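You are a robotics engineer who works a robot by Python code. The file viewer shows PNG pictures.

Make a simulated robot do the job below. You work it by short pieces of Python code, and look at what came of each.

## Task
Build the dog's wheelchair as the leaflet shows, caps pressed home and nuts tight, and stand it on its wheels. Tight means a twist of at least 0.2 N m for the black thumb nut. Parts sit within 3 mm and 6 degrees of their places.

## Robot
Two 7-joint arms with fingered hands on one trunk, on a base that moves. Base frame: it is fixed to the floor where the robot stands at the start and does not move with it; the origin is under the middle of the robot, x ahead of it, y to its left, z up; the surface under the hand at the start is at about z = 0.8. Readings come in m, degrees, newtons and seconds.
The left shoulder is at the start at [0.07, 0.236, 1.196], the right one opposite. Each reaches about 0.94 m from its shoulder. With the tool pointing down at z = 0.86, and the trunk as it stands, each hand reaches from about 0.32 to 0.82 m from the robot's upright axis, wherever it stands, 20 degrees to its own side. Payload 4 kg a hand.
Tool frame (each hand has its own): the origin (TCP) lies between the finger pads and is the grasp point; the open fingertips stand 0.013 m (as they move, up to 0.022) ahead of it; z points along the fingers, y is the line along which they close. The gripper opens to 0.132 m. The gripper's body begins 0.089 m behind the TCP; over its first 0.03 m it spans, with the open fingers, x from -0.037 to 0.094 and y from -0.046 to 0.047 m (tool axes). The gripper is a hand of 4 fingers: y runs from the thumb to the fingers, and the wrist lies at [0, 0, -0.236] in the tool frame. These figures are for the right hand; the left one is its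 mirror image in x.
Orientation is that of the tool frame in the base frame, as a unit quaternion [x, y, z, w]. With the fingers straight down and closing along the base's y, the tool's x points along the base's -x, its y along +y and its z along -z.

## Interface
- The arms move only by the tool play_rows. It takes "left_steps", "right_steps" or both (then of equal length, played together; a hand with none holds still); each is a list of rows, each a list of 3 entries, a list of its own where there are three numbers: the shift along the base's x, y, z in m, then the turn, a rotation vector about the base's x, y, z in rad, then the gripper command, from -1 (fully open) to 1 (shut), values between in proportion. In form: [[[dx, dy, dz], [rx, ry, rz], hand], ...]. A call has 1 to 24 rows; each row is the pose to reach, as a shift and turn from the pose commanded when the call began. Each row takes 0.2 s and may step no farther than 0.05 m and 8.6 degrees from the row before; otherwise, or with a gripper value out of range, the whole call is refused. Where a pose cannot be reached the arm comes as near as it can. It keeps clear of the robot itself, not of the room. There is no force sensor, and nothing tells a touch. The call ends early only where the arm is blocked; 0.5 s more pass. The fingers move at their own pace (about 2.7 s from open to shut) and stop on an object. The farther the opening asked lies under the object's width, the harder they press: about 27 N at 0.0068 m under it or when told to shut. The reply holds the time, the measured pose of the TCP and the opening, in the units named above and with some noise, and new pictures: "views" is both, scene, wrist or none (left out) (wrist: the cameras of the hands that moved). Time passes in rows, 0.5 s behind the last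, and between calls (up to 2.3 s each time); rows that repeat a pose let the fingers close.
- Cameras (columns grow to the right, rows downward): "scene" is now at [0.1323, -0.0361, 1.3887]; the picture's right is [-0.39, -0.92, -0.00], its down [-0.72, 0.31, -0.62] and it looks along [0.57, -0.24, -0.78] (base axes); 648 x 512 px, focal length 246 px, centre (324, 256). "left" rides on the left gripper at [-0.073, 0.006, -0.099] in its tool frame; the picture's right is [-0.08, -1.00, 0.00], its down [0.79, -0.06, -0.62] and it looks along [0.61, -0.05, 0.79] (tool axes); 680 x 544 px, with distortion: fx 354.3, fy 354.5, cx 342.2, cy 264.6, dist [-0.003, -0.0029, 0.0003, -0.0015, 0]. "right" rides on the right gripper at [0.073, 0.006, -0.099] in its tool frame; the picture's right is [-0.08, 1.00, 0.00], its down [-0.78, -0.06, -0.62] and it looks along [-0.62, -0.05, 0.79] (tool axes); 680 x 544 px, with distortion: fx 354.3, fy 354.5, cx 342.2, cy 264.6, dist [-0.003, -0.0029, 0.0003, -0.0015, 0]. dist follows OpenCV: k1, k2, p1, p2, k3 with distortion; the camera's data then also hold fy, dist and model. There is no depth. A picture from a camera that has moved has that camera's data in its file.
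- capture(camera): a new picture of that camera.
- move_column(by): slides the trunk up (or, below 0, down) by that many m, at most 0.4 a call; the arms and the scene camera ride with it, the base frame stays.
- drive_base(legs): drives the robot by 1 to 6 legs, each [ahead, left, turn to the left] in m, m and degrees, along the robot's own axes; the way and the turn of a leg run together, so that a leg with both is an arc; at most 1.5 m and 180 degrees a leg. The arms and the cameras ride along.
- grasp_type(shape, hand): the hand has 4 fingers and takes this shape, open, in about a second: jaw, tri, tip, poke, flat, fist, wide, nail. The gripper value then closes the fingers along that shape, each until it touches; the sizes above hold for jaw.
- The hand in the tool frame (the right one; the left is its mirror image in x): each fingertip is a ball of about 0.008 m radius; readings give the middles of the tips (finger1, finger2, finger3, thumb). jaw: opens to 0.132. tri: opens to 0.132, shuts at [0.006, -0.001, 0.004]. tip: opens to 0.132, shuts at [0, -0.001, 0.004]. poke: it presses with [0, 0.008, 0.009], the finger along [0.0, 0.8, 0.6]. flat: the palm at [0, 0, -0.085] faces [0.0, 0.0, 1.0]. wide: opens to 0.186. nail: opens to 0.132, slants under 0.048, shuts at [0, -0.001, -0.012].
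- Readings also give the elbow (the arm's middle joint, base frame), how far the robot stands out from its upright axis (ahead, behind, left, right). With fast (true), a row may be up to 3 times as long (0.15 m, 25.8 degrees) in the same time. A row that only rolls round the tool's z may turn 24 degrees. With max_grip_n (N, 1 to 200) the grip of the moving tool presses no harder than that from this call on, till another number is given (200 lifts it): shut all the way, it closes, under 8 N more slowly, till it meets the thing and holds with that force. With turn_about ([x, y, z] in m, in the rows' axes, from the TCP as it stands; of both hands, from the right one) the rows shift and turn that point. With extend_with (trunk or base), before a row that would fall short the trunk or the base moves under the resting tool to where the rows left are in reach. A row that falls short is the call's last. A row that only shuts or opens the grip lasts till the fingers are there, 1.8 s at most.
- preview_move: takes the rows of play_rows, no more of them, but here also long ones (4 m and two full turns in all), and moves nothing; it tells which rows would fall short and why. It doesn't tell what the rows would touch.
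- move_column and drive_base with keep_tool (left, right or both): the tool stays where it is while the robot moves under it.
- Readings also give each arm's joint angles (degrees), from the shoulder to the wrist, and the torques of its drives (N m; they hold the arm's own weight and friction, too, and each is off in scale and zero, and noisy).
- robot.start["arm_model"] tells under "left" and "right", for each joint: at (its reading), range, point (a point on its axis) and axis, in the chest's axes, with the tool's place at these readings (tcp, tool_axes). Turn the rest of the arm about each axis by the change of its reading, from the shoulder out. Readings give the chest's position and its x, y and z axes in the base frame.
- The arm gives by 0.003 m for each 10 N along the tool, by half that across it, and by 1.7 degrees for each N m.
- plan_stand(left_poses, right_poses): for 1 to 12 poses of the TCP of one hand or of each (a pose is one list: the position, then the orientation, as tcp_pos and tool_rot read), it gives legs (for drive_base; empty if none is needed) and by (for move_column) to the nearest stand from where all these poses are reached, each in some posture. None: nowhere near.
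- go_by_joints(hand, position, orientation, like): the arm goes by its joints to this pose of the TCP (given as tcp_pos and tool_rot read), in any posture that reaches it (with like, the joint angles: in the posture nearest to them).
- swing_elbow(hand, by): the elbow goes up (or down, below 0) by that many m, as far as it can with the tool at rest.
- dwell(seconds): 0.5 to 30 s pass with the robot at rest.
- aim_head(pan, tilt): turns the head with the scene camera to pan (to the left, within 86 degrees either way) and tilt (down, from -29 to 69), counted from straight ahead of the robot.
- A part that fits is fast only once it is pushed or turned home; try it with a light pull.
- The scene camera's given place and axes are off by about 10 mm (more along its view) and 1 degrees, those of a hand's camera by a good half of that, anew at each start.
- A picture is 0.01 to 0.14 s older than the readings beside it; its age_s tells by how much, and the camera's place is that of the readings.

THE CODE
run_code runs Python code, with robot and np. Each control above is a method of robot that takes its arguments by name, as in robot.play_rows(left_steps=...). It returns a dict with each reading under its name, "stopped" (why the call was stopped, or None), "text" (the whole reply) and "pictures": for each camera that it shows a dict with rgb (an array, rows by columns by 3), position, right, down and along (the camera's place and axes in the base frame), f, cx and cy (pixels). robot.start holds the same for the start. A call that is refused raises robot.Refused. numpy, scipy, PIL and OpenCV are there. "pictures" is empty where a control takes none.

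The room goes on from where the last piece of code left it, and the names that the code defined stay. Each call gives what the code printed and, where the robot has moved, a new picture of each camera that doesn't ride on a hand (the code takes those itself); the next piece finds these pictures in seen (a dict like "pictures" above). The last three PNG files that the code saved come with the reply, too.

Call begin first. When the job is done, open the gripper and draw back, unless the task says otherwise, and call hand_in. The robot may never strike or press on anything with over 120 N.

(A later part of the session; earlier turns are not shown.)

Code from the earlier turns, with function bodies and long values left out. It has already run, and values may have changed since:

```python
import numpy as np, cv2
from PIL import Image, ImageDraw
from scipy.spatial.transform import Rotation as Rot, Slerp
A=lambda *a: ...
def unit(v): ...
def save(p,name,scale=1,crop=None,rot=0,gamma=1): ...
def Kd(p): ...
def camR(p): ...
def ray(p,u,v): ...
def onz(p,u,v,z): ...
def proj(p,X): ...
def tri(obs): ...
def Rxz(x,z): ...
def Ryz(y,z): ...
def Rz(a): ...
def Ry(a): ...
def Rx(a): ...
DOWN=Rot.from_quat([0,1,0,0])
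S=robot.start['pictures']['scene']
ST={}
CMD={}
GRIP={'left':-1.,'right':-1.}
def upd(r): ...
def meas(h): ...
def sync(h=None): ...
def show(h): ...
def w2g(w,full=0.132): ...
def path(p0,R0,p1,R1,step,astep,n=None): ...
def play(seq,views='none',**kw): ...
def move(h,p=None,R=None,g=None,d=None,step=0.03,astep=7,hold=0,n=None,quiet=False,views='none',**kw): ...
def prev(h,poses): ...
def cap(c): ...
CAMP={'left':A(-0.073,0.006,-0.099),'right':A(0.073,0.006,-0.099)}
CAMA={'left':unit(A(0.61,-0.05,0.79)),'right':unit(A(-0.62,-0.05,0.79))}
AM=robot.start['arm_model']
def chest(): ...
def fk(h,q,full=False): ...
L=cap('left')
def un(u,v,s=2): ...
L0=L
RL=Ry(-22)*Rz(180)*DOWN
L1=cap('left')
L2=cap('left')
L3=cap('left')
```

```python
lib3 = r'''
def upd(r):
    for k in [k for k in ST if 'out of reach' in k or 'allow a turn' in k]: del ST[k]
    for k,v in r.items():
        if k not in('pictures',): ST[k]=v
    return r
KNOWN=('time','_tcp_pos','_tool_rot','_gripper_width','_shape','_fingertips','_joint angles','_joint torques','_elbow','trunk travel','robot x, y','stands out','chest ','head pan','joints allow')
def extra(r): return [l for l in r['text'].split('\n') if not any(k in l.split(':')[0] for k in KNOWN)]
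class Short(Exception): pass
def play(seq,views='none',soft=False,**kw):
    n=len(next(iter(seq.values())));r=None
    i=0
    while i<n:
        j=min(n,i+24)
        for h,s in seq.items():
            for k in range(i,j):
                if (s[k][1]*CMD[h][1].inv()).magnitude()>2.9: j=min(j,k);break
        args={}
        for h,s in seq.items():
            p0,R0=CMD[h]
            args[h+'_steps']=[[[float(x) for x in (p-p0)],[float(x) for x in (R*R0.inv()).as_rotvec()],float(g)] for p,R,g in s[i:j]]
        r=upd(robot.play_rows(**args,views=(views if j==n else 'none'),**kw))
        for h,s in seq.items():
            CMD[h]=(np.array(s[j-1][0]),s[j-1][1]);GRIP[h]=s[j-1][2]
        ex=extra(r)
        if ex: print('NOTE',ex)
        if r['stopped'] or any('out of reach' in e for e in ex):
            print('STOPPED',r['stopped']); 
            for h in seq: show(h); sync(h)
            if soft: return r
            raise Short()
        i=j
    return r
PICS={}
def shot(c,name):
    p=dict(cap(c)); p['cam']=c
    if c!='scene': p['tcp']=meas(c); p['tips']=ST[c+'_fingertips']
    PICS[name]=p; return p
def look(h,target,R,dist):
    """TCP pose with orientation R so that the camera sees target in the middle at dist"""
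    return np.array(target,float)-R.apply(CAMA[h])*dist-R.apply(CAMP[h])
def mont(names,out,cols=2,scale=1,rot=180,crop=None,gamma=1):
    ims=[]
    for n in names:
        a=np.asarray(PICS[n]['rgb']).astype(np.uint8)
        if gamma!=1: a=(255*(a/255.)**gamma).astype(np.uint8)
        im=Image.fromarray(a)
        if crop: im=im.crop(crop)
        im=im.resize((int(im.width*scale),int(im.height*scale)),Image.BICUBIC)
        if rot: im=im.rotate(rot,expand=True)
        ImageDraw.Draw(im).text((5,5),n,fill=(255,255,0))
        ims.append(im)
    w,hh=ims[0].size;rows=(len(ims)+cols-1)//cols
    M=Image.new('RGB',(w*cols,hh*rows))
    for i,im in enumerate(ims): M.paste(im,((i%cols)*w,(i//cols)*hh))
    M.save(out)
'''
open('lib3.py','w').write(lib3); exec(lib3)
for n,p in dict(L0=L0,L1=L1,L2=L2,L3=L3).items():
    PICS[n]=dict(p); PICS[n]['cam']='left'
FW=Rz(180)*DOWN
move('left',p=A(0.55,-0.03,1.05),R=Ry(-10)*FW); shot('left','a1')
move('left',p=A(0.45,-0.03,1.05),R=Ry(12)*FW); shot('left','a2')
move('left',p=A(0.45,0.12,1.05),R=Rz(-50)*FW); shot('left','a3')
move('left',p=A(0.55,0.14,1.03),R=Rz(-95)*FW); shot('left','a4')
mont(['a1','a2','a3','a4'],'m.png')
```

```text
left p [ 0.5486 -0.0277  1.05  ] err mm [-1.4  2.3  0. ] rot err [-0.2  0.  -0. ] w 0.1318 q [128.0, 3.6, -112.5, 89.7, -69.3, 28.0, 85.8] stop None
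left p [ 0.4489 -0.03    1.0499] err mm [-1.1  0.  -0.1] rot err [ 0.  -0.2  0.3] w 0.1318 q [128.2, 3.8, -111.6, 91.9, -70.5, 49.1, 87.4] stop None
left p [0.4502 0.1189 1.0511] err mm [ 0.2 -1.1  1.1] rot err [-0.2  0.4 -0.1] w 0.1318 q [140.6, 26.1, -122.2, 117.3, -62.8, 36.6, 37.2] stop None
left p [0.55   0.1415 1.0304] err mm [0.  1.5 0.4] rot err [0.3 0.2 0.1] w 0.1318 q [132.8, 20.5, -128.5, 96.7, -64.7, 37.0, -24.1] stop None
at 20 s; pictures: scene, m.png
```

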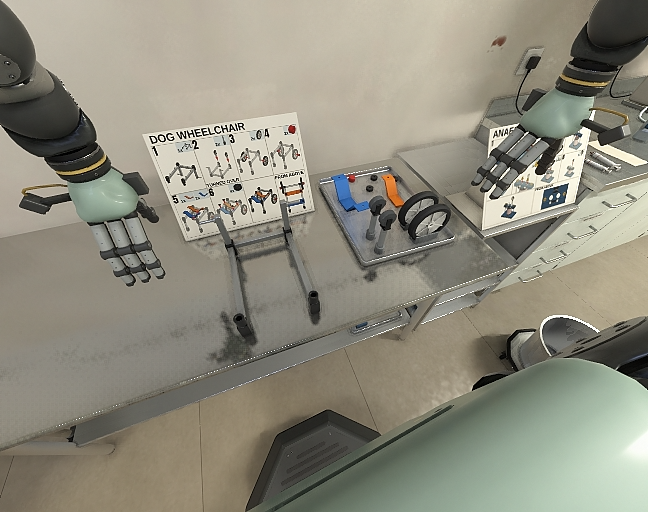

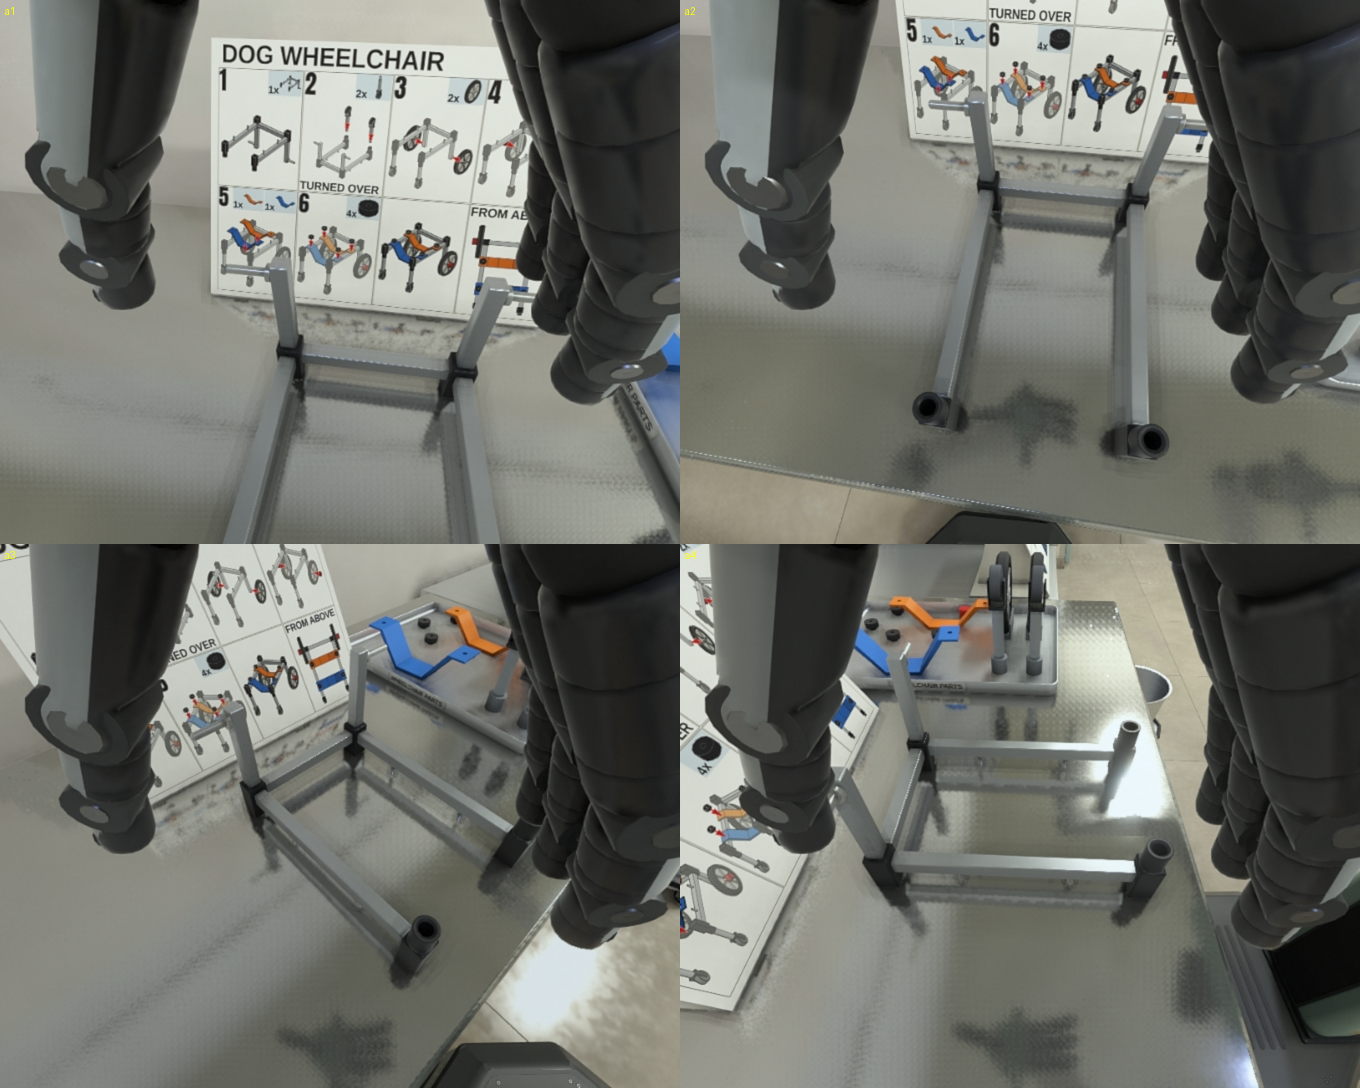

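```python
move('left',p=A(0.50,0.30,1.08))
move('right',p=A(0.50,-0.50,1.07),R=DOWN); shot('right','b1')
move('right',p=A(0.66,-0.50,1.07),R=Ry(12)*DOWN,soft=True); shot('right','b2')
move('right',p=A(0.60,-0.36,1.06),R=Rz(-50)*DOWN,soft=True); shot('right','b3')
move('right',p=A(0.50,-0.32,1.06),R=Rz(-80)*DOWN,soft=True); shot('right','b4')
mont(['b1','b2','b3','b4'],'m.png')
```

```text
left p [0.4956 0.2998 1.0783] err mm [-4.4 -0.2 -1.7] rot err [0.3 0.2 0.1] w 0.1318 q [148.5, 40.3, -138.7, 106.9, -74.2, 37.9, -41.8] stop None
right p [ 0.5013 -0.4986  1.07  ] err mm [1.3 1.4 0. ] rot err [ 0.1  0.1 -0.1] w 0.132 q [-23.2, 137.6, 10.4, 90.0, -67.8, 42.7, 23.4] stop None
NOTE ['right hand out of reach, approached as far as the arm can: row 3 (row 3: joint 2, 5 at its end (1 is at the shoulder); short by 0.01 m and 1.0 degrees)']
STOPPED None
right p [ 0.5691 -0.4999  1.0706] err mm [-90.9   0.1   0.6] rot err [-0.2 -7.2  0. ] w 0.132 q [-46.3, 146.3, 22.9, 59.8, -83.2, 49.6, 5.2] stop None
right p [ 0.5691 -0.4999  1.0706] err mm [0. 0. 0.] rot err [0. 0. 0.] w 0.132 q [-46.3, 146.3, 22.9, 59.8, -83.2, 49.6, 5.2] stop None
right p [ 0.5986 -0.3588  1.0589] err mm [-1.4  1.2 -1.1] rot err [ 0.  -0.3  0.1] w 0.132 q [-46.2, 146.0, 40.8, 78.1, -77.0, 38.2, 82.9] stop None
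right p [ 0.4994 -0.3179  1.0606] err mm [-0.6  2.1  0.6] rot err [-0.2 -0.3 -0. ] w 0.132 q [-33.3, 137.1, 40.6, 106.9, -74.1, 34.4, 131.4] stop None
at 29 s; pictures: scene, m.png
```

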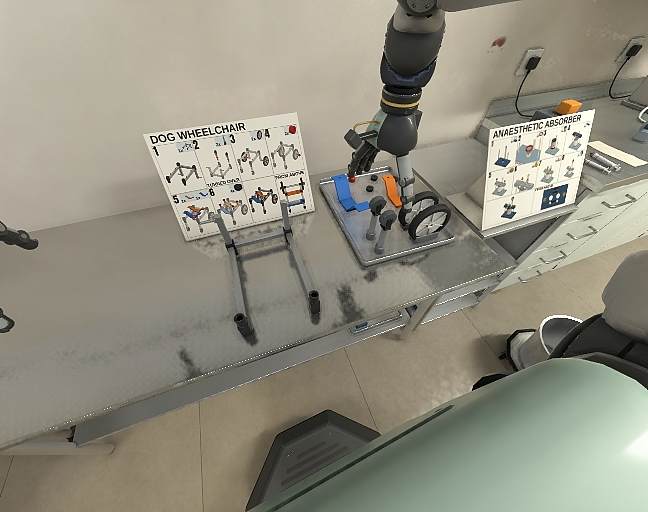

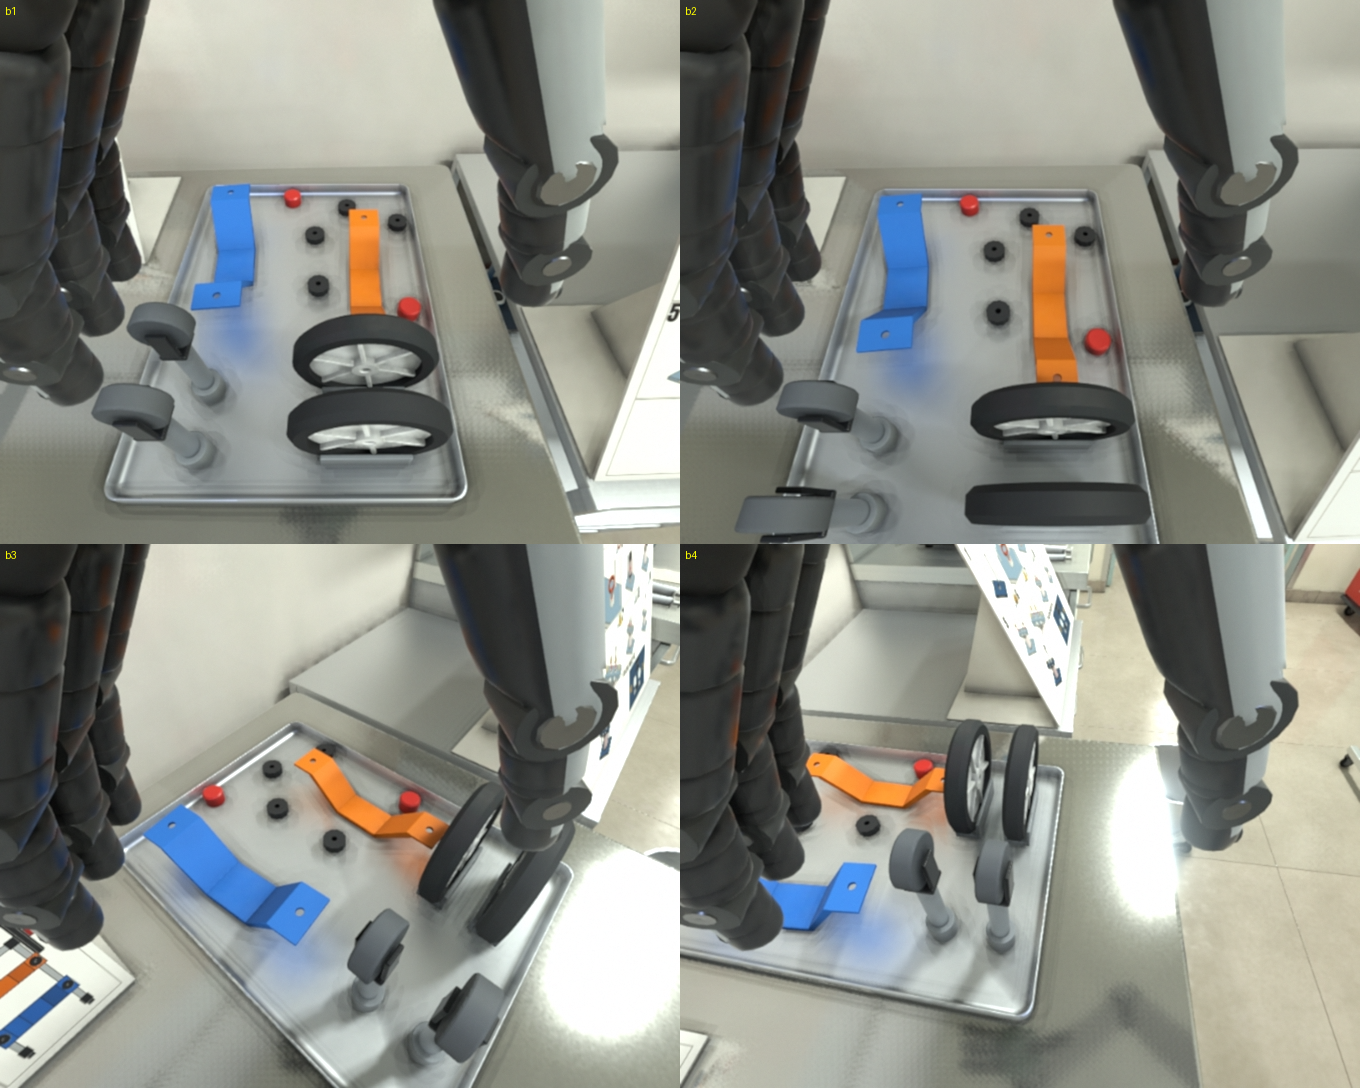

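```python
lib4 = r'''
LO=A(-66,-23,-147,2,-84,-115,-172);HI=A(170,147,147,144,84,115,172)
def fkc(h,q):
    m=AM[h];P=np.array(m['point'],float);Ax=np.array(m['axis'],float);dq=np.radians(np.array(q)-np.array(m['at']))
    Rm=np.eye(3);t=np.zeros(3);pts=[];axs=[]
    for i in range(7):
        a=Ax[i]/np.linalg.norm(Ax[i])
        pts.append(Rm@P[i]+t);axs.append(Rm@a)
        Ri=cv2.Rodrigues(a*dq[i])[0];ti=P[i]-Ri@P[i]
        t=Rm@ti+t;Rm=Rm@Ri
    return Rm@np.array(m['tcp'])+t,Rm@np.array(m['tool_axes']).T,np.array(pts),np.array(axs)
def ik(h,p,R,q0,ch=None,it=80,center=0.05):
    c,C=chest() if ch is None else ch
    pt=C@(np.array(p)-c);Rt=C@R.as_matrix()
    q=np.array(q0,float)
    for k in range(it):
        pp,T,pts,axs=fkc(h,q)
        e=np.r_[pt-pp,0.3*cv2.Rodrigues(Rt@T.T)[0].ravel()]
        J=np.vstack([np.cross(axs,pp-pts).T,0.3*axs.T])
        Ji=J.T@np.linalg.inv(J@J.T+1e-4*np.eye(6))
        x=(2*q-LO-HI)/(HI-LO)
        g=-x**7*center*5*(k<it-10)
        dq=Ji@e+(np.eye(7)-Ji@J)@g
        m=np.abs(dq).max()
        if m>0.4: dq*=0.4/m
        q=np.clip(q+np.degrees(dq),LO,HI)
    pp,T,pts,axs=fkc(h,q)
    err=np.linalg.norm(pt-pp)+0.3*np.linalg.norm(cv2.Rodrigues(Rt@T.T)[0])
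    return q,err,np.minimum(q-LO,HI-q).min(),c+C.T@pts[3]
def iks(h,p,R,ch=None,n=16,top=4,pr=True):
    rs=np.random.RandomState(0);out=[]
    for i in range(n):
        q0=ST[h+'_joint angles'] if i==0 else rs.uniform(LO,HI)
        q,e,m,el=ik(h,p,R,q0,ch)
        if e<0.002 and not any(np.abs(q-o[0]).max()<15 for o in out): out.append((q,m,el))
    out.sort(key=lambda o:-o[1])
    if pr:
        for q,m,el in out[:top]: print('  ',np.round(q),'margin',round(m),'elbow',np.round(el,2))
        if not out: print('   none')
    return out
def chs(x=0,y=0,z=1.196,hd=0): return A(x,y,z),Rz(hd).as_matrix().T
'''
open('lib4.py','w').write(lib4); exec(lib4)
for z in (1.196,1.35):
  for p in [(0.4,-0.12,0.95),(0.67,-0.2,0.94),(0.55,-0.55,0.9),(0.7,-0.45,0.82)]:
    print(z,p); iks('right',p,DOWN,chs(z=z))
```

```text
1.196 (0.4, -0.12, 0.95)
   [ 124.   30. -117.  129.  -65.   18.   96.] margin 15 elbow [ 0.33 -0.38  1.36]
1.196 (0.67, -0.2, 0.94)
   [ 109.   15. -126.   58.  -74.   32.   42.] margin 10 elbow [ 0.4  -0.3   1.29]
   [112. -19. 134.  60.  68.  36. 141.] margin 4 elbow [ 0.38 -0.14  1.3 ]
1.196 (0.55, -0.55, 0.9)
   [109.   9. 119.  70.  66.  28.  99.] margin 18 elbow [ 0.39 -0.32  1.29]
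   [-52. 134.  14.  75. -50.  36.  25.] margin 13 elbow [ 0.28 -0.48  1.33]
   [ 110.   57. -124.   65.  -79.   17.    6.] margin 5 elbow [ 0.27 -0.51  1.25]
1.196 (0.7, -0.45, 0.82)
   [ 65.  22.   9.  22. -46. -89. -67.] margin 20 elbow [ 0.37 -0.37  1.09]
   [  56.   15.    9.   40.    8.  -98. -115.] margin 17 elbow [ 0.36 -0.33  1.04]
1.35 (0.4, -0.12, 0.95)
   none
1.35 (0.67, -0.2, 0.94)
   [  41.   -3.    4.   64.  -18. -106.  -74.] margin 9 elbow [ 0.32 -0.22  1.11]
   [  42.   -1.  -10.   63.   24. -106. -105.] margin 9 elbow [ 0.32 -0.22  1.11]
   [  43.   -4.   10.   61.  -37. -107.  -59.] margin 8 elbow [ 0.33 -0.21  1.12]
   [  45.    0.  -16.   59.   44. -107. -121.] margin 8 elbow [ 0.33 -0.22  1.12]
1.35 (0.55, -0.55, 0.9)
   [ 86.  12. 116.  55.  67.  11. 110.] margin 17 elbow [ 0.4  -0.33  1.32]
   [  81.   55. -105.   55.  -69.    9.    2.] margin 15 elbow [ 0.29 -0.5   1.31]
   [  31.   17.   35.   68.  -21. -104. -107.] margin 11 elbow [ 0.26 -0.35  1.09]
   [  34.   17.   40.   64.  -41. -105.  -92.] margin 10 elbow [ 0.27 -0.36  1.09]
1.35 (0.7, -0.45, 0.82)
   none
at 29 s; pictures: none, as the robot has not moved
```

```python
lib5 = r'''
SEEDS=dict(nat=[40,15,0,70,0,-100,-90],natO=[40,40,-40,80,30,-80,-90],upA=[120,25,-120,90,-65,25,60],upC=[-40,135,20,80,-60,35,25],upB=[110,0,120,70,66,28,100],hor=[10,30,-30,90,-50,0,0])
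def ik(h,p,R,q0,ch=None,it=60,center=0.05):
    c,C=chest() if ch is None else ch
    pt=C@(np.array(p)-c);Rt=C@R.as_matrix()
    q=np.array(q0,float)
    for k in range(it):
        pp,T,pts,axs=fkc(h,q)
        e=np.r_[pt-pp,0.3*Rot.from_matrix(Rt@T.T).as_rotvec()]
        J=np.vstack([np.cross(axs,pp-pts).T,0.3*axs.T])
        Ji=J.T@np.linalg.inv(J@J.T+1e-4*np.eye(6))
        x=(2*q-LO-HI)/(HI-LO);x[6]=0
        g=-x**7*center*8*(k<it-10)
        dq=Ji@e+(np.eye(7)-Ji@J)@g
        m=np.abs(dq).max()
        if m>0.4: dq*=0.4/m
        q=q+np.degrees(dq);q[:6]=np.clip(q[:6],LO[:6],HI[:6]);q[6]=(q[6]+180)%360-180
    pp,T,pts,axs=fkc(h,q)
    err=np.linalg.norm(pt-pp)+0.3*Rot.from_matrix(Rt@T.T).magnitude()
    return q,err,np.minimum(q-LO,HI-q)[:6].min(),c+C.T@pts[3]
def iks(h,p,R,ch=None,pr=True):
    out={}
    for n,q0 in dict(cur=ST[h+'_joint angles'],**SEEDS).items():
        q,e,m,el=ik(h,p,R,q0,ch)
        if e<0.002 and not any(np.abs(q-o[0]).max()<15 for o in out.values()): out[n]=(q,m,el)
    if pr:
        for n,(q,m,el) in out.items(): print('  ',n,np.round(q),'margin',round(m),'elbow',np.round(el,2))
        if not out: print('   none')
    return out
'''
open('lib5.py','w').write(lib5); exec(lib5)
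for z in (1.196,1.32,1.44):
  for p in [(0.4,-0.12,0.98),(0.4,-0.12,1.08),(0.62,-0.17,1.0),(0.55,-0.4,0.94),(0.62,-0.3,0.82)]:
    print(z,p); iks('right',p,DOWN,chs(z=z))
```

```text
1.196 (0.4, -0.12, 0.98)
   upA [ 127.   31. -114.  128.  -68.   22.   95.] margin 16 elbow [ 0.32 -0.39  1.38]
1.196 (0.4, -0.12, 1.08)
   upA [ 141.   31. -113.  124.  -70.   39.   91.] margin 14 elbow [ 0.27 -0.39  1.43]
1.196 (0.62, -0.17, 1.0)
   upA [ 120.   18. -126.   76.  -73.   34.   54.] margin 11 elbow [ 0.37 -0.32  1.35]
1.196 (0.55, -0.4, 0.94)
   cur [-47. 137.  28.  93. -59.  29.  41.] margin 10 elbow [ 0.28 -0.46  1.36]
   upA [ 119.   52. -126.   89.  -78.   18.   33.] margin 6 elbow [ 0.28 -0.49  1.3 ]
   upB [118. -13. 123.  92.  64.  27. 103.] margin 10 elbow [ 0.38 -0.18  1.34]
1.196 (0.62, -0.3, 0.82)
   upA [  96.   34. -116.   71.  -71.   12.   37.] margin 13 elbow [ 0.37 -0.41  1.22]
   upB [100. -19. 123.  73.  64.  18. 125.] margin 4 elbow [ 0.4  -0.15  1.24]
1.32 (0.4, -0.12, 0.98)
   upA [ 107.   30. -116.  125.  -67.    2.   93.] margin 17 elbow [ 0.37 -0.38  1.4 ]
1.32 (0.4, -0.12, 1.08)
   upA [ 123.   31. -114.  128.  -67.   18.   95.] margin 16 elbow [ 0.34 -0.39  1.48]
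1.32 (0.62, -0.17, 1.0)
   upA [ 104.   21. -119.   75.  -70.   19.   54.] margin 14 elbow [ 0.39 -0.33  1.39]
1.32 (0.55, -0.4, 0.94)
   cur [-62. 140.  24.  90. -43.  22.  46.] margin 4 elbow [ 0.32 -0.45  1.43]
   upA [  97.   53. -114.   84.  -72.    6.   31.] margin 12 elbow [ 0.3  -0.5   1.34]
   upB [101. -13. 120.  86.  63.  12. 106.] margin 10 elbow [ 0.41 -0.18  1.37]
1.32 (0.62, -0.3, 0.82)
   nat [ 29.   3.   6.  69.  -0. -99. -96.] margin 16 elbow [ 0.26 -0.26  1.03]
   natO [  30.    4.    2.   68.   16.  -99. -109.] margin 16 elbow [ 0.27 -0.26  1.04]
   upA [  77.   30. -105.   55.  -67.    3.   27.] margin 17 elbow [ 0.37 -0.38  1.24]
   upB [ 80. -16. 112.  57.  64.   6. 137.] margin 7 elbow [ 0.4  -0.16  1.25]
1.44 (0.4, -0.12, 0.98)
   upA [  86.   29. -114.  114.  -67.  -14.   83.] margin 17 elbow [ 0.38 -0.38  1.41]
1.44 (0.4, -0.12, 1.08)
   upA [ 104.   29. -116.  124.  -67.   -0.   92.] margin 17 elbow [ 0.38 -0.38  1.5 ]
1.44 (0.62, -0.17, 1.0)
   nat [  31.   -2.   -9.   76.    9. -107.  -90.] margin 8 elbow [ 0.27 -0.22  1.16]
   upA [  87.   20. -112.   65.  -68.    7.   47.] margin 16 elbow [ 0.4  -0.32  1.41]
1.44 (0.55, -0.4, 0.94)
   nat [  20.    7.   18.   82.   -0. -103. -109.] margin 12 elbow [ 0.21 -0.28  1.13]
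   upA [  75.   49. -102.   72.  -65.   -2.   23.] margin 19 elbow [ 0.31 -0.48  1.37]
   upB [ 82. -12. 114.  73.  63.   0. 117.] margin 11 elbow [ 0.41 -0.19  1.38]
1.44 (0.62, -0.3, 0.82)
   nat [ 33.   5.   5.  44.  -9. -77. -88.] margin 28 elbow [ 0.28 -0.27  1.17]
   upA [  64.   12. -115.   19.  -55.   17.   18.] margin 17 elbow [ 0.37 -0.28  1.28]
   upB [ 64.   1. 120.  17.  55.  17. 149.] margin 15 elbow [ 0.37 -0.27  1.28]
   hor [ 44.  15. -19.  27. -49. -58. -41.] margin 25 elbow [ 0.32 -0.31  1.22]
at 29 s; pictures: none, as the robot has not moved
```

```python
def gobj(h,p,R,seed):
    q,e,m,el=ik(h,p,R,SEEDS[seed] if isinstance(seed,str) else seed)
    print('ik',np.round(q),round(e,4),round(m))
    r=upd(robot.go_by_joints(hand=h,position=[float(x) for x in p],orientation=[float(x) for x in R.as_quat()],like=[float(x) for x in q]))
    print(extra(r)); CMD[h]=(np.array(p,float),R); show(h); return r
move('right',p=A(0.42,-0.40,1.15),R=Rz(-20)*DOWN)
try: gobj('right',A(0.42,-0.35,1.15),DOWN,'upA')
except robot.Refused as e: print('refused',e)
```

```text
right p [ 0.4214 -0.3982  1.1499] err mm [ 1.4  1.8 -0.1] rot err [ 0.1 -0.   0.2] w 0.132 q [-5.0, 138.3, 17.9, 110.5, -77.1, 47.6, 56.2] stop None
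ik [ 167.   46. -146.  112.  -84.   45.   43.] 0.0016 0
[]
right p [ 0.4207 -0.3494  1.15  ] err mm [0.7 0.6 0. ] rot err [ 0.   0.2 -0.1] w 0.132 q [168.1, 45.6, -146.5, 113.1, -84.1, 45.6, 43.9] stop None
at 38 s; pictures: scene
```

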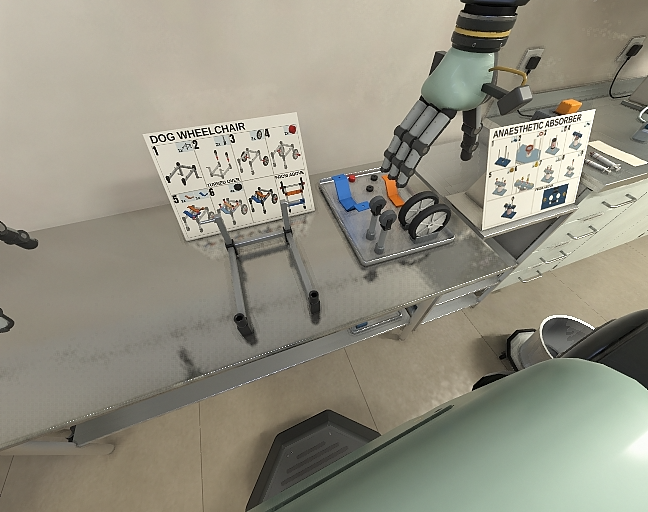

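```python
r=upd(robot.move_column(by=0.10,keep_tool='both')); print(extra(r)); show('left'); show('right'); print(ST['chest position'])
LC=A(0.86,-0.05,0.91)
def cshot(h,name,p,R):
    move(h,p=p,R=R,hold=2,soft=True); upd(robot.dwell(seconds=0.5)); return shot(h,name)
cshot('right','c1',A(0.58,-0.05,1.08),Ry(-12)*DOWN)
cshot('right','c2',A(0.66,-0.22,1.06),Rz(40)*Ry(-15)*DOWN)
cshot('right','c3',A(0.72,-0.10,1.08),Ry(5)*DOWN)
cshot('right','c4',A(0.62,0.02,1.06),Rz(-20)*Ry(-25)*DOWN)
mont(['c1','c2','c3','c4'],'m.png')
```

```text
[]
left p [0.4965 0.2999 1.0792] err mm [-3.5 -0.1 -0.8] rot err [0.3 0.2 0.1] w 0.1318 q [138.9, 43.2, -140.9, 111.8, -65.5, 26.3, -36.2] stop None
right p [ 0.4206 -0.3497  1.1493] err mm [ 0.6  0.3 -0.7] rot err [-0.1  0.2 -0.1] w 0.132 q [159.7, 53.7, -146.7, 122.0, -77.1, 32.5, 52.8] stop None
[0.0034, -0.0006, 1.2926]
right p [ 0.5809 -0.0493  1.0817] err mm [0.9 0.7 1.7] rot err [-0.2  0.2 -0.3] w 0.132 q [124.7, 11.6, -122.2, 96.6, -60.7, 18.9, 83.6] stop None
right p [ 0.6599 -0.2156  1.0602] err mm [-0.1  4.4  0.2] rot err [-0.1  0.2 -0.4] w 0.132 q [117.8, 33.9, -125.5, 85.4, -57.0, 21.2, 14.5] stop None
NOTE ['right hand out of reach, approached as far as the arm can: row 6 (row 6: joint 3 at its end (1 is at the shoulder); short by 0.009 m and 3.0 degrees)']
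STOPPED None
right p [ 0.7081 -0.1234  1.0745] err mm [-11.9 -23.4  -5.5] rot err [ 1.4 -3.8  8. ] w 0.132 q [108.3, -6.6, -145.0, 32.5, -72.2, 58.8, 31.2] stop None
right p [ 0.7081 -0.1234  1.0745] err mm [0. 0. 0.] rot err [0. 0. 0.] w 0.132 q [108.3, -6.6, -145.0, 32.5, -72.2, 58.8, 31.2] stop None
right p [0.6221 0.0197 1.0592] err mm [ 2.1 -0.3 -0.8] rot err [-0.  -0.2  0.3] w 0.132 q [115.9, -3.6, -116.8, 83.5, -71.6, 4.3, 105.1] stop None
at 54 s; pictures: scene, m.png
```

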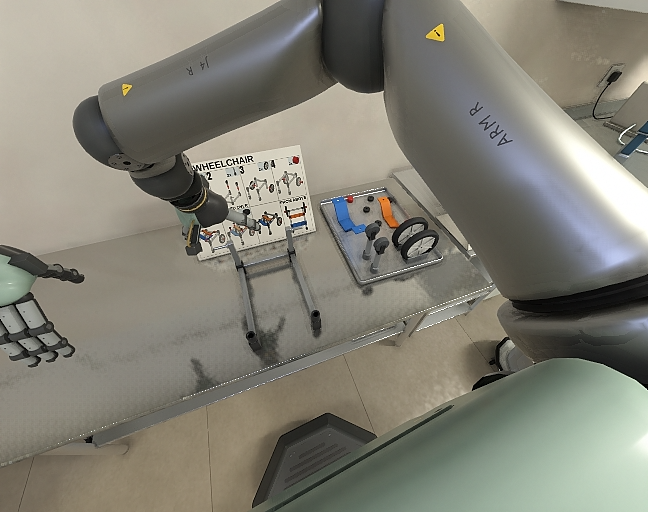

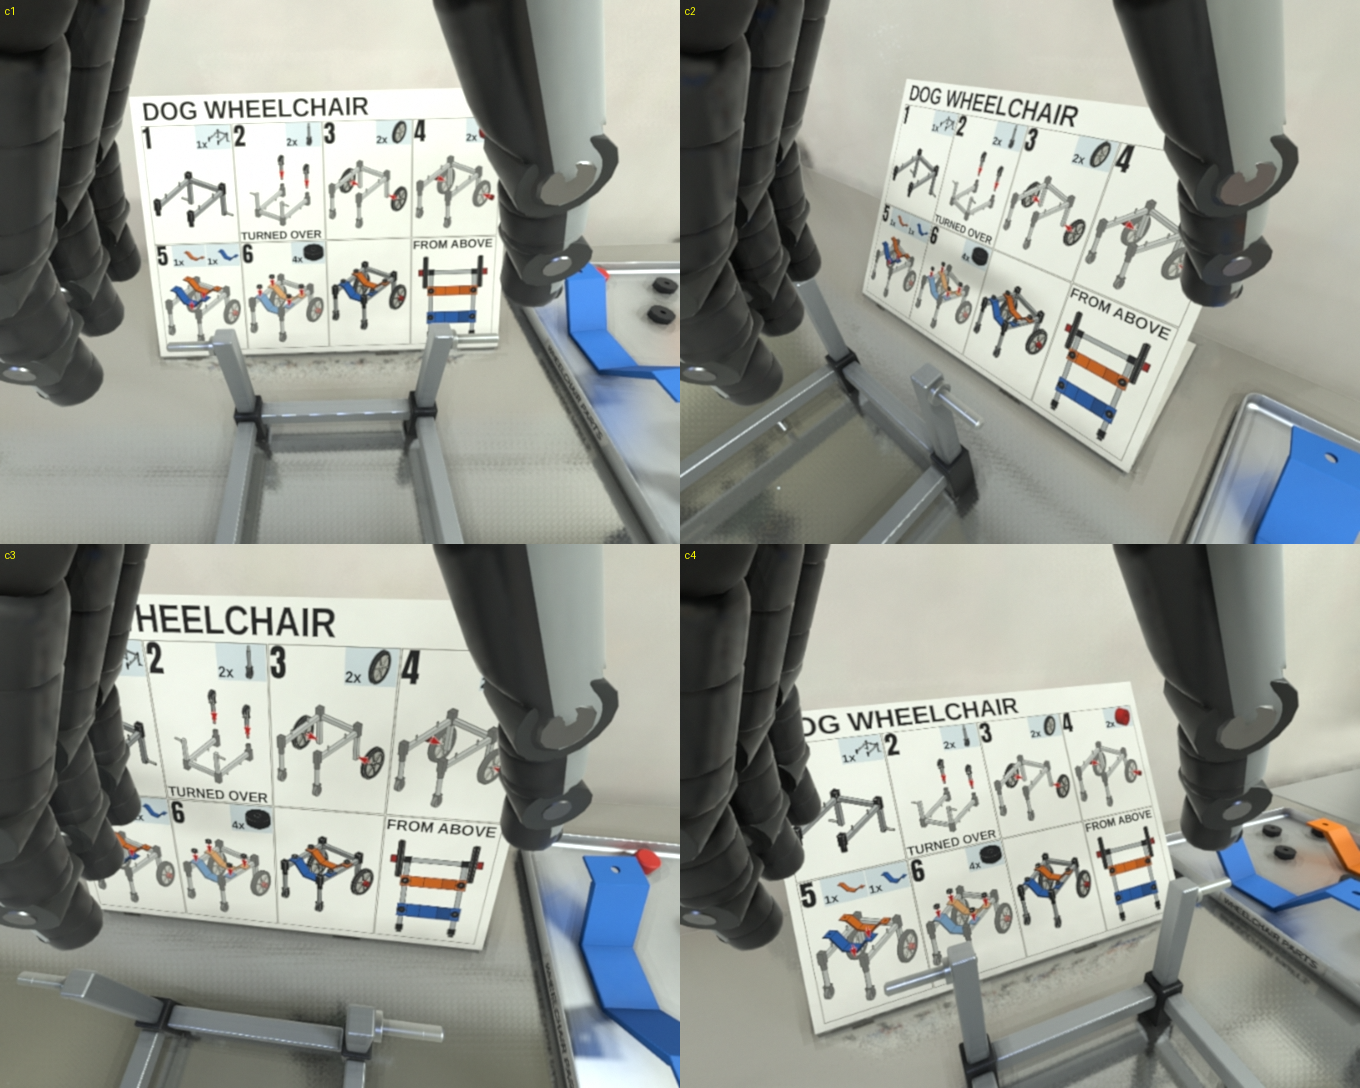

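```python
cshot('right','c5',A(0.60,-0.10,1.10),Ry(-20)*Rx(25)*Rz(-25)*DOWN)
cshot('right','c6',A(0.62,-0.18,1.08),Ry(-15)*Rx(-15)*Rz(50)*DOWN)
cshot('right','c7',A(0.62,-0.12,1.02),Ry(-42)*Rx(15)*DOWN)
cshot('right','c8',A(0.68,-0.26,1.02),Rz(60)*Ry(-20)*DOWN)
cshot('right','c9',A(0.50,-0.08,1.08),Ry(5)*DOWN)
cshot('right','c10',A(0.40,-0.10,1.05),Ry(15)*DOWN)
move('right',p=A(0.45,-0.35,1.10),R=DOWN)
mont(['c5','c6','c7','c8','c9','c10'],'m.png',3,0.7)
cshot('left','a5',A(0.66,0.14,1.06),Rz(-40)*Ry(-15)*FW)
cshot('left','a6',A(0.60,0.02,1.10),Ry(-20)*Rx(-25)*Rz(25)*FW)
cshot('left','a7',A(0.62,0.10,1.08),Ry(-15)*Rx(15)*Rz(-50)*FW)
cshot('left','a8',A(0.62,0.04,1.02),Ry(-42)*Rx(-15)*FW)
cshot('left','a9',A(0.68,0.18,1.02),Rz(-60)*Ry(-20)*FW)
cshot('left','a10',A(0.62,-0.06,1.06),Rz(20)*Ry(-25)*FW)
move('left',p=A(0.5,0.25,1.10),R=Rz(-60)*FW)
mont(['a5','a6','a7','a8','a9','a10'],'m2.png',3,0.7)
```

```text
right p [ 0.5981 -0.1011  1.1012] err mm [-1.9 -1.1  1.2] rot err [-0.2 -0.6  0.2] w 0.132 q [115.4, 44.2, -111.7, 108.8, -48.9, 8.5, 89.4] stop None
right p [ 0.6189 -0.1791  1.0825] err mm [-1.1  0.9  2.5] rot err [ 0. -0.  0.] w 0.132 q [126.0, 14.7, -130.7, 94.4, -68.6, 13.9, 24.1] stop None
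right p [ 0.6195 -0.1218  1.0223] err mm [-0.5 -1.8  2.3] rot err [-0.1 -0.3  0.1] w 0.132 q [107.5, 44.0, -120.4, 118.8, -36.9, -30.5, 57.7] stop None
right p [ 0.6788 -0.2616  1.0233] err mm [-1.2 -1.6  3.3] rot err [ 0.1 -0.1  0.1] w 0.132 q [112.2, 38.5, -127.5, 76.8, -50.1, 28.5, -14.7] stop None
right p [ 0.4967 -0.0817  1.0805] err mm [-3.3 -1.7  0.5] rot err [ 0.2 -0.2  0.1] w 0.132 q [121.7, 19.1, -116.0, 101.8, -70.1, 30.7, 80.3] stop None
right p [ 0.4009 -0.1018  1.0497] err mm [ 0.9 -1.8 -0.3] rot err [0.2 0.1 0.1] w 0.132 q [118.4, 25.8, -114.1, 115.7, -69.5, 33.0, 87.6] stop None
right p [ 0.445  -0.3525  1.1025] err mm [-5.  -2.5  2.5] rot err [-0.2  0.   0.2] w 0.132 q [141.8, 58.8, -133.5, 118.7, -81.3, 22.5, 51.6] stop None
left p [0.6557 0.14   1.0571] err mm [-4.3  0.  -2.9] rot err [0.  0.2 0.1] w 0.1318 q [114.0, 27.4, -118.3, 84.9, -60.0, 17.9, 20.6] stop None
left p [0.5981 0.0211 1.0983] err mm [-1.9  1.1 -1.7] rot err [-0.2 -0.1  0.2] w 0.1318 q [105.3, 34.6, -97.4, 105.2, -57.5, 1.9, 94.6] stop None
left p [0.615  0.1006 1.0788] err mm [-5.   0.6 -1.2] rot err [-0.2  0.1  0.1] w 0.1319 q [122.0, 5.6, -124.2, 87.5, -73.3, 15.6, 27.7] stop None
left p [0.6175 0.0411 1.019 ] err mm [-2.5  1.1 -1. ] rot err [-0.3 -0.1  0. ] w 0.1319 q [106.3, 29.7, -117.7, 114.8, -42.4, -33.2, 70.6] stop None
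left p [0.6771 0.1822 1.0178] err mm [-2.9  2.2 -2.2] rot err [-0.   0.1  0. ] w 0.1319 q [112.0, 31.6, -127.2, 79.9, -46.5, 25.8, -4.4] stop None
left p [ 0.6169 -0.0631  1.0595] err mm [-3.1 -3.1 -0.5] rot err [-0.2 -0.2  0.3] w 0.1319 q [114.2, -10.1, -114.8, 75.6, -74.0, 5.7, 104.8] stop None
left p [0.4975 0.25   1.098 ] err mm [-2.5  0.  -2. ] rot err [-0.3  0.2  0.3] w 0.1319 q [135.5, 40.0, -131.7, 112.0, -68.6, 27.5, 5.0] stop None
at 98 s; pictures: scene, m.png, m2.png
```

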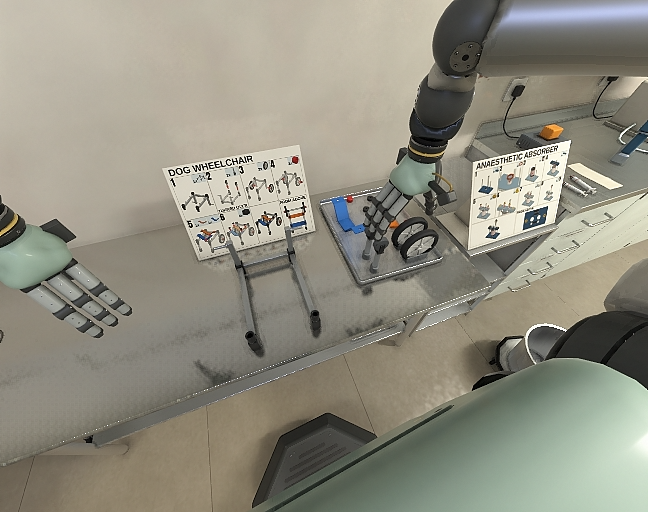

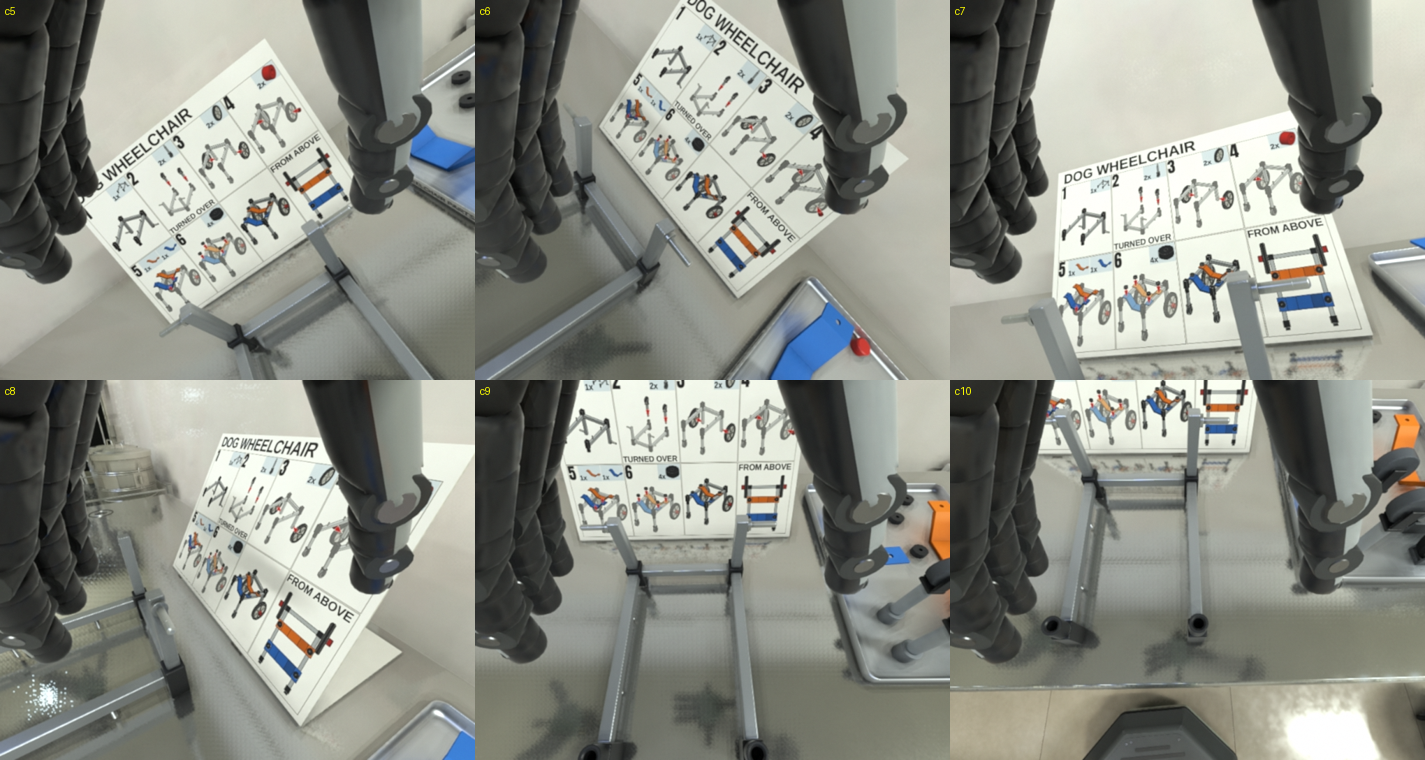

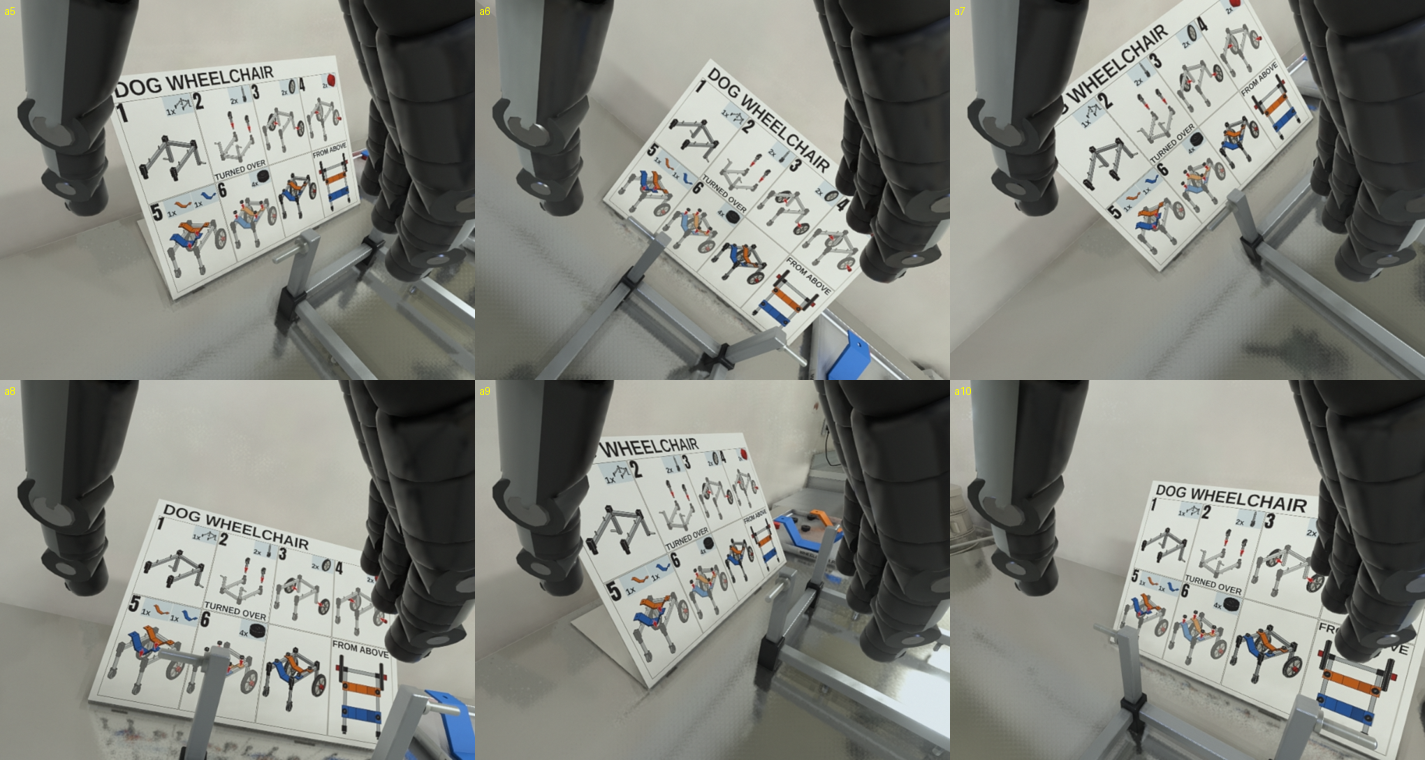

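```python
import pickle,time
from scipy.optimize import least_squares
from scipy.sparse import lil_matrix
names=[n for n in PICS if n[0] in 'Lac' and n not in('a4',)]
O=A(0.789,0.159,0.80);ex_=unit(A(-0.03,-1,0));ey_=unit(A(0.19,-0.005,0.255));ey_=unit(ey_-ex_*(ex_@ey_))
def rect(p,O,ex,ey,res=0.0007,W=0.5,H=0.38,m=0.03):
    us=np.arange(int(W/res))*res-m;vs=H-m-np.arange(int(H/res))*res
    U,V=np.meshgrid(us,vs);X=O+U[...,None]*ex+V[...,None]*ey
    uv=proj(p,X.reshape(-1,3)).reshape(U.shape+(2,)).astype(np.float32)
    return cv2.remap(np.asarray(p['rgb']).astype(np.uint8),uv[...,0],uv[...,1],cv2.INTER_CUBIC),uv
sift=cv2.SIFT_create(contrastThreshold=0.02)
F={}
for n in names:
    im,uv=rect(PICS[n],O,ex_,ey_)
    k,d=sift.detectAndCompute(cv2.cvtColor(im,cv2.COLOR_RGB2GRAY),None)
    kp=np.array([x.pt for x in k],np.float32)
    px=cv2.remap(uv,kp[None,:,0],kp[None,:,1],cv2.INTER_LINEAR)[0]
    F[n]=(kp,d,px)
bf=cv2.BFMatcher();PAIRS=[]
for i,a in enumerate(names):
    for b in names[i+1:]:
        m=[x for x,y in bf.knnMatch(F[a][1],F[b][1],k=2) if x.distance<0.7*y.distance]
        m=[x for x in m if np.linalg.norm(F[a][0][x.queryIdx]-F[b][0][x.trainIdx])<70]
        if len(m)<25: continue
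        ia=np.array([x.queryIdx for x in m]);ib=np.array([x.trainIdx for x in m])
        Hh,inl=cv2.findHomography(F[a][0][ia],F[b][0][ib],cv2.RANSAC,1.0)
        inl=np.where(inl.ravel())[0]
        if len(inl)<25: continue
        inl=np.random.RandomState(0).permutation(inl)[:40]
        PAIRS.append((a,b,F[a][2][ia[inl]],F[b][2][ib[inl]]))
print(len(names),len(PAIRS))
def norm_(p,uv):
    K,d=Kd(p);n=cv2.undistortPoints(uv.reshape(-1,1,2).astype(float),K,d)[:,0];return np.c_[n,np.ones(len(n))]
PN=[(names.index(a),names.index(b),norm_(PICS[a],ua),norm_(PICS[b],ub)) for a,b,ua,ub in PAIRS]
C0=[(np.array(PICS[n]['position'],float),camR(PICS[n]),0 if PICS[n]['cam']=='left' else 1) for n in names]
n0=np.cross(ex_,ey_)
def res(x,sp=0.0005,sr=0.0015):
    he=x[:12].reshape(2,6);nn=unit(n0+x[12]*ex_+x[13]*ey_);d0=nn@O+x[14];e=x[15:].reshape(-1,6)
    cams=[]
    for (t,Rm,k),ee in zip(C0,e):
        cams.append((t+Rm@he[k,:3]+ee[:3],cv2.Rodrigues(ee[3:])[0]@Rm@cv2.Rodrigues(he[k,3:])[0]))
    out=[]
    for i,j,na,nb in PN:
        ta,Ra=cams[i];tb,Rb=cams[j]
        d=na@Ra.T;X=ta+d*((d0-nn@ta)/(d@nn))[:,None]
        Xc=(X-tb)@Rb
        out.append(((Xc[:,:2]/Xc[:,2:]-nb[:,:2])*354/1.5).ravel())
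    out.append((e[:,:3]/sp).ravel());out.append((e[:,3:]/sr).ravel())
    return np.concatenate(out)
t=time.time()
sol=least_squares(res,np.zeros(15+6*len(names)),x_scale=0.001,max_nfev=8)
print(time.time()-t)
x=sol.x;print('he',x[:12].reshape(2,6)*A(1000,1000,1000,57.3,57.3,57.3),x[12:15])
print('rms px',np.std(res(x)[:-6*len(names)])*1.5)
for n,e in zip(names,x[15:].reshape(-1,6)): print(n,np.round(e*A(1000,1000,1000,57.3,57.3,57.3),2))
cov=np.linalg.inv(sol.jac.T@sol.jac);print(np.sqrt(np.diag(cov))[:12].reshape(2,6)*A(1000,1000,1000,57.3,57.3,57.3))
```

```text
23 250
17.510385990142822
he [[ 1.8443  1.79    3.802   0.1934  0.1014  0.0631]
 [-8.3354  1.9953  4.1633  0.5466  0.2586  0.4078]] [-0.0201 -0.0999  0.011 ]
rms px 0.2567538158157532
L0 [-0.41  0.35  0.25  0.14  0.03 -0.  ]
L1 [ 0.61  0.86 -0.96  0.09  0.15  0.02]
L2 [ 0.16 -0.13 -0.28  0.15  0.1   0.01]
L3 [-0.22  0.14 -0.79 -0.01  0.18  0.01]
a1 [ 0.73 -0.15  0.06  0.2  -0.02 -0.12]
a2 [-0.23 -0.18  0.86  0.11 -0.09 -0.09]
a3 [-0.27 -0.56  0.4  -0.2   0.09 -0.04]
c1 [ 0.25  0.12 -0.84 -0.08  0.09  0.05]
c2 [ 0.35  0.08  0.03  0.2   0.29 -0.  ]
c3 [ 0.75 -0.14 -0.48  0.01  0.1   0.06]
c4 [-0.56 -0.26  0.18 -0.27  0.12  0.04]
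c5 [ 0.89 -0.2  -0.63 -0.08  0.07 -0.06]
c6 [ 0.14  0.56 -0.49  0.19  0.24  0.03]
c7 [-0.13  0.19  0.32  0.06  0.15 -0.05]
c8 [-0.56 -1.04  0.32  0.34  0.32 -0.1 ]
c9 [-0.68 -0.31  0.45 -0.19  0.01  0.08]
c10 [ 0.01 -0.03  0.64 -0.16 -0.07  0.1 ]
a5 [-0.33  0.27  0.58 -0.16  0.15  0.12]
a6 [ 0.74  0.04 -0.05  0.15 -0.05  0.04]
a7 [-0.52 -0.13  0.23 -0.2   0.18 -0.05]
a8 [0.51 0.63 0.05 0.07 0.12 0.13]
a9 [-0.48 -0.29 -0.08 -0.33  0.4   0.19]
a10 [-0.24  0.18 -0.19  0.32  0.09 -0.07]
[[0.4098 0.4308 0.4731 0.0487 0.0559 0.0591]
 [0.4607 0.4502 0.5139 0.0536 0.0582 0.0612]]
at 98 s; pictures: none, as the robot has not moved
```

```python
def res2(x,sp=0.0005,sr=0.0015,si=0.02):
    he=x[:12].reshape(2,6);nn=unit(n0+x[12]*ex_+x[13]*ey_);d0=nn@O+x[14];intr=x[15:21].reshape(2,3);e=x[21:].reshape(-1,6)
    cams=[]
    for (t,Rm,k),ee in zip(C0,e):
        cams.append((t+Rm@he[k,:3]+ee[:3],cv2.Rodrigues(ee[3:])[0]@Rm@cv2.Rodrigues(he[k,3:])[0],intr[k]))
    out=[]
    for i,j,na,nb in PN:
        ta,Ra,ia=cams[i];tb,Rb,ib=cams[j]
        na=na.copy();na[:,:2]=(na[:,:2]-ia[1:])/(1+ia[0])
        d=na@Ra.T;X=ta+d*((d0-nn@ta)/(d@nn))[:,None]
        Xc=(X-tb)@Rb
        out.append(((Xc[:,:2]/Xc[:,2:]*(1+ib[0])+ib[1:]-nb[:,:2])*354/1.5).ravel())
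    out.append(intr.ravel()/si)
    out.append((e[:,:3]/sp).ravel());out.append((e[:,3:]/sr).ravel())
    return np.concatenate(out)
x0=np.r_[x[:15],np.zeros(6),x[15:]]
sol2=least_squares(res2,x0,x_scale=0.001,max_nfev=6,kwargs=dict(sp=0.001,sr=0.003))
y=sol2.x;print('he',y[:12].reshape(2,6)*A(1000,1000,1000,57.3,57.3,57.3),y[12:15],'intr',y[15:21]*354)
print('rms px',np.std(res2(y)[:-6*len(names)-6])*1.5)
for n,e in zip(names,y[21:].reshape(-1,6)): print(n,np.round(e*A(1000,1000,1000,57.3,57.3,57.3),2))
```

```text
he [[ 1.2353  0.6496  4.4647 -0.2609  0.0919  0.2351]
 [-7.6193  0.5217  3.8752  0.1506  0.0728  0.3492]] [-0.0231 -0.1182  0.008 ] intr [-0.1946 -0.4053 -0.3024  0.6965 -0.2292 -0.5756]
rms px 0.18977689086742244
L0 [-0.53  0.27  0.23 -0.02 -0.    0.03]
L1 [ 0.62  0.64  0.07 -0.    0.06 -0.01]
L2 [-0.28  0.1   0.39 -0.05 -0.08  0.01]
L3 [-0.25  0.37 -0.01 -0.02  0.12 -0.03]
a1 [ 0.85 -0.11 -0.26  0.06 -0.03 -0.08]
a2 [ 0.15 -0.14  0.18  0.04 -0.05 -0.  ]
a3 [-0.19 -0.09 -0.3   0.05  0.02 -0.04]
c1 [ 0.17 -0.08 -0.83  0.04  0.05  0.  ]
c2 [-0.11  0.25 -0.25 -0.02  0.    0.06]
c3 [ 0.25 -0.4  -0.18  0.05 -0.07  0.03]
c4 [-0.55 -0.23  0.27 -0.03 -0.03 -0.06]
c5 [ 0.76  0.13 -0.18  0.04 -0.    0.01]
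c6 [ 0.27  0.46 -0.82  0.02  0.11 -0.05]
c7 [-0.22  0.06  0.27 -0.03  0.01  0.03]
c8 [-0.64 -0.69  0.78 -0.01 -0.03 -0.04]
c9 [-0.68 -0.29  0.48 -0.07  0.02 -0.01]
c10 [ 0.27 -0.03  0.15 -0.07 -0.07  0.01]
a5 [-0.52  0.34  0.32  0.02 -0.07  0.02]
a6 [ 0.69 -0.66  0.3  -0.02 -0.05 -0.06]
a7 [-0.24  0.13 -0.01 -0.04  0.03 -0.  ]
a8 [ 0.53  0.48 -0.31  0.01  0.04  0.03]
a9 [-0.07 -0.15 -0.06 -0.02  0.05  0.07]
a10 [-0.27 -0.38 -0.23  0.04 -0.02  0.04]
at 98 s; pictures: none, as the robot has not moved
```

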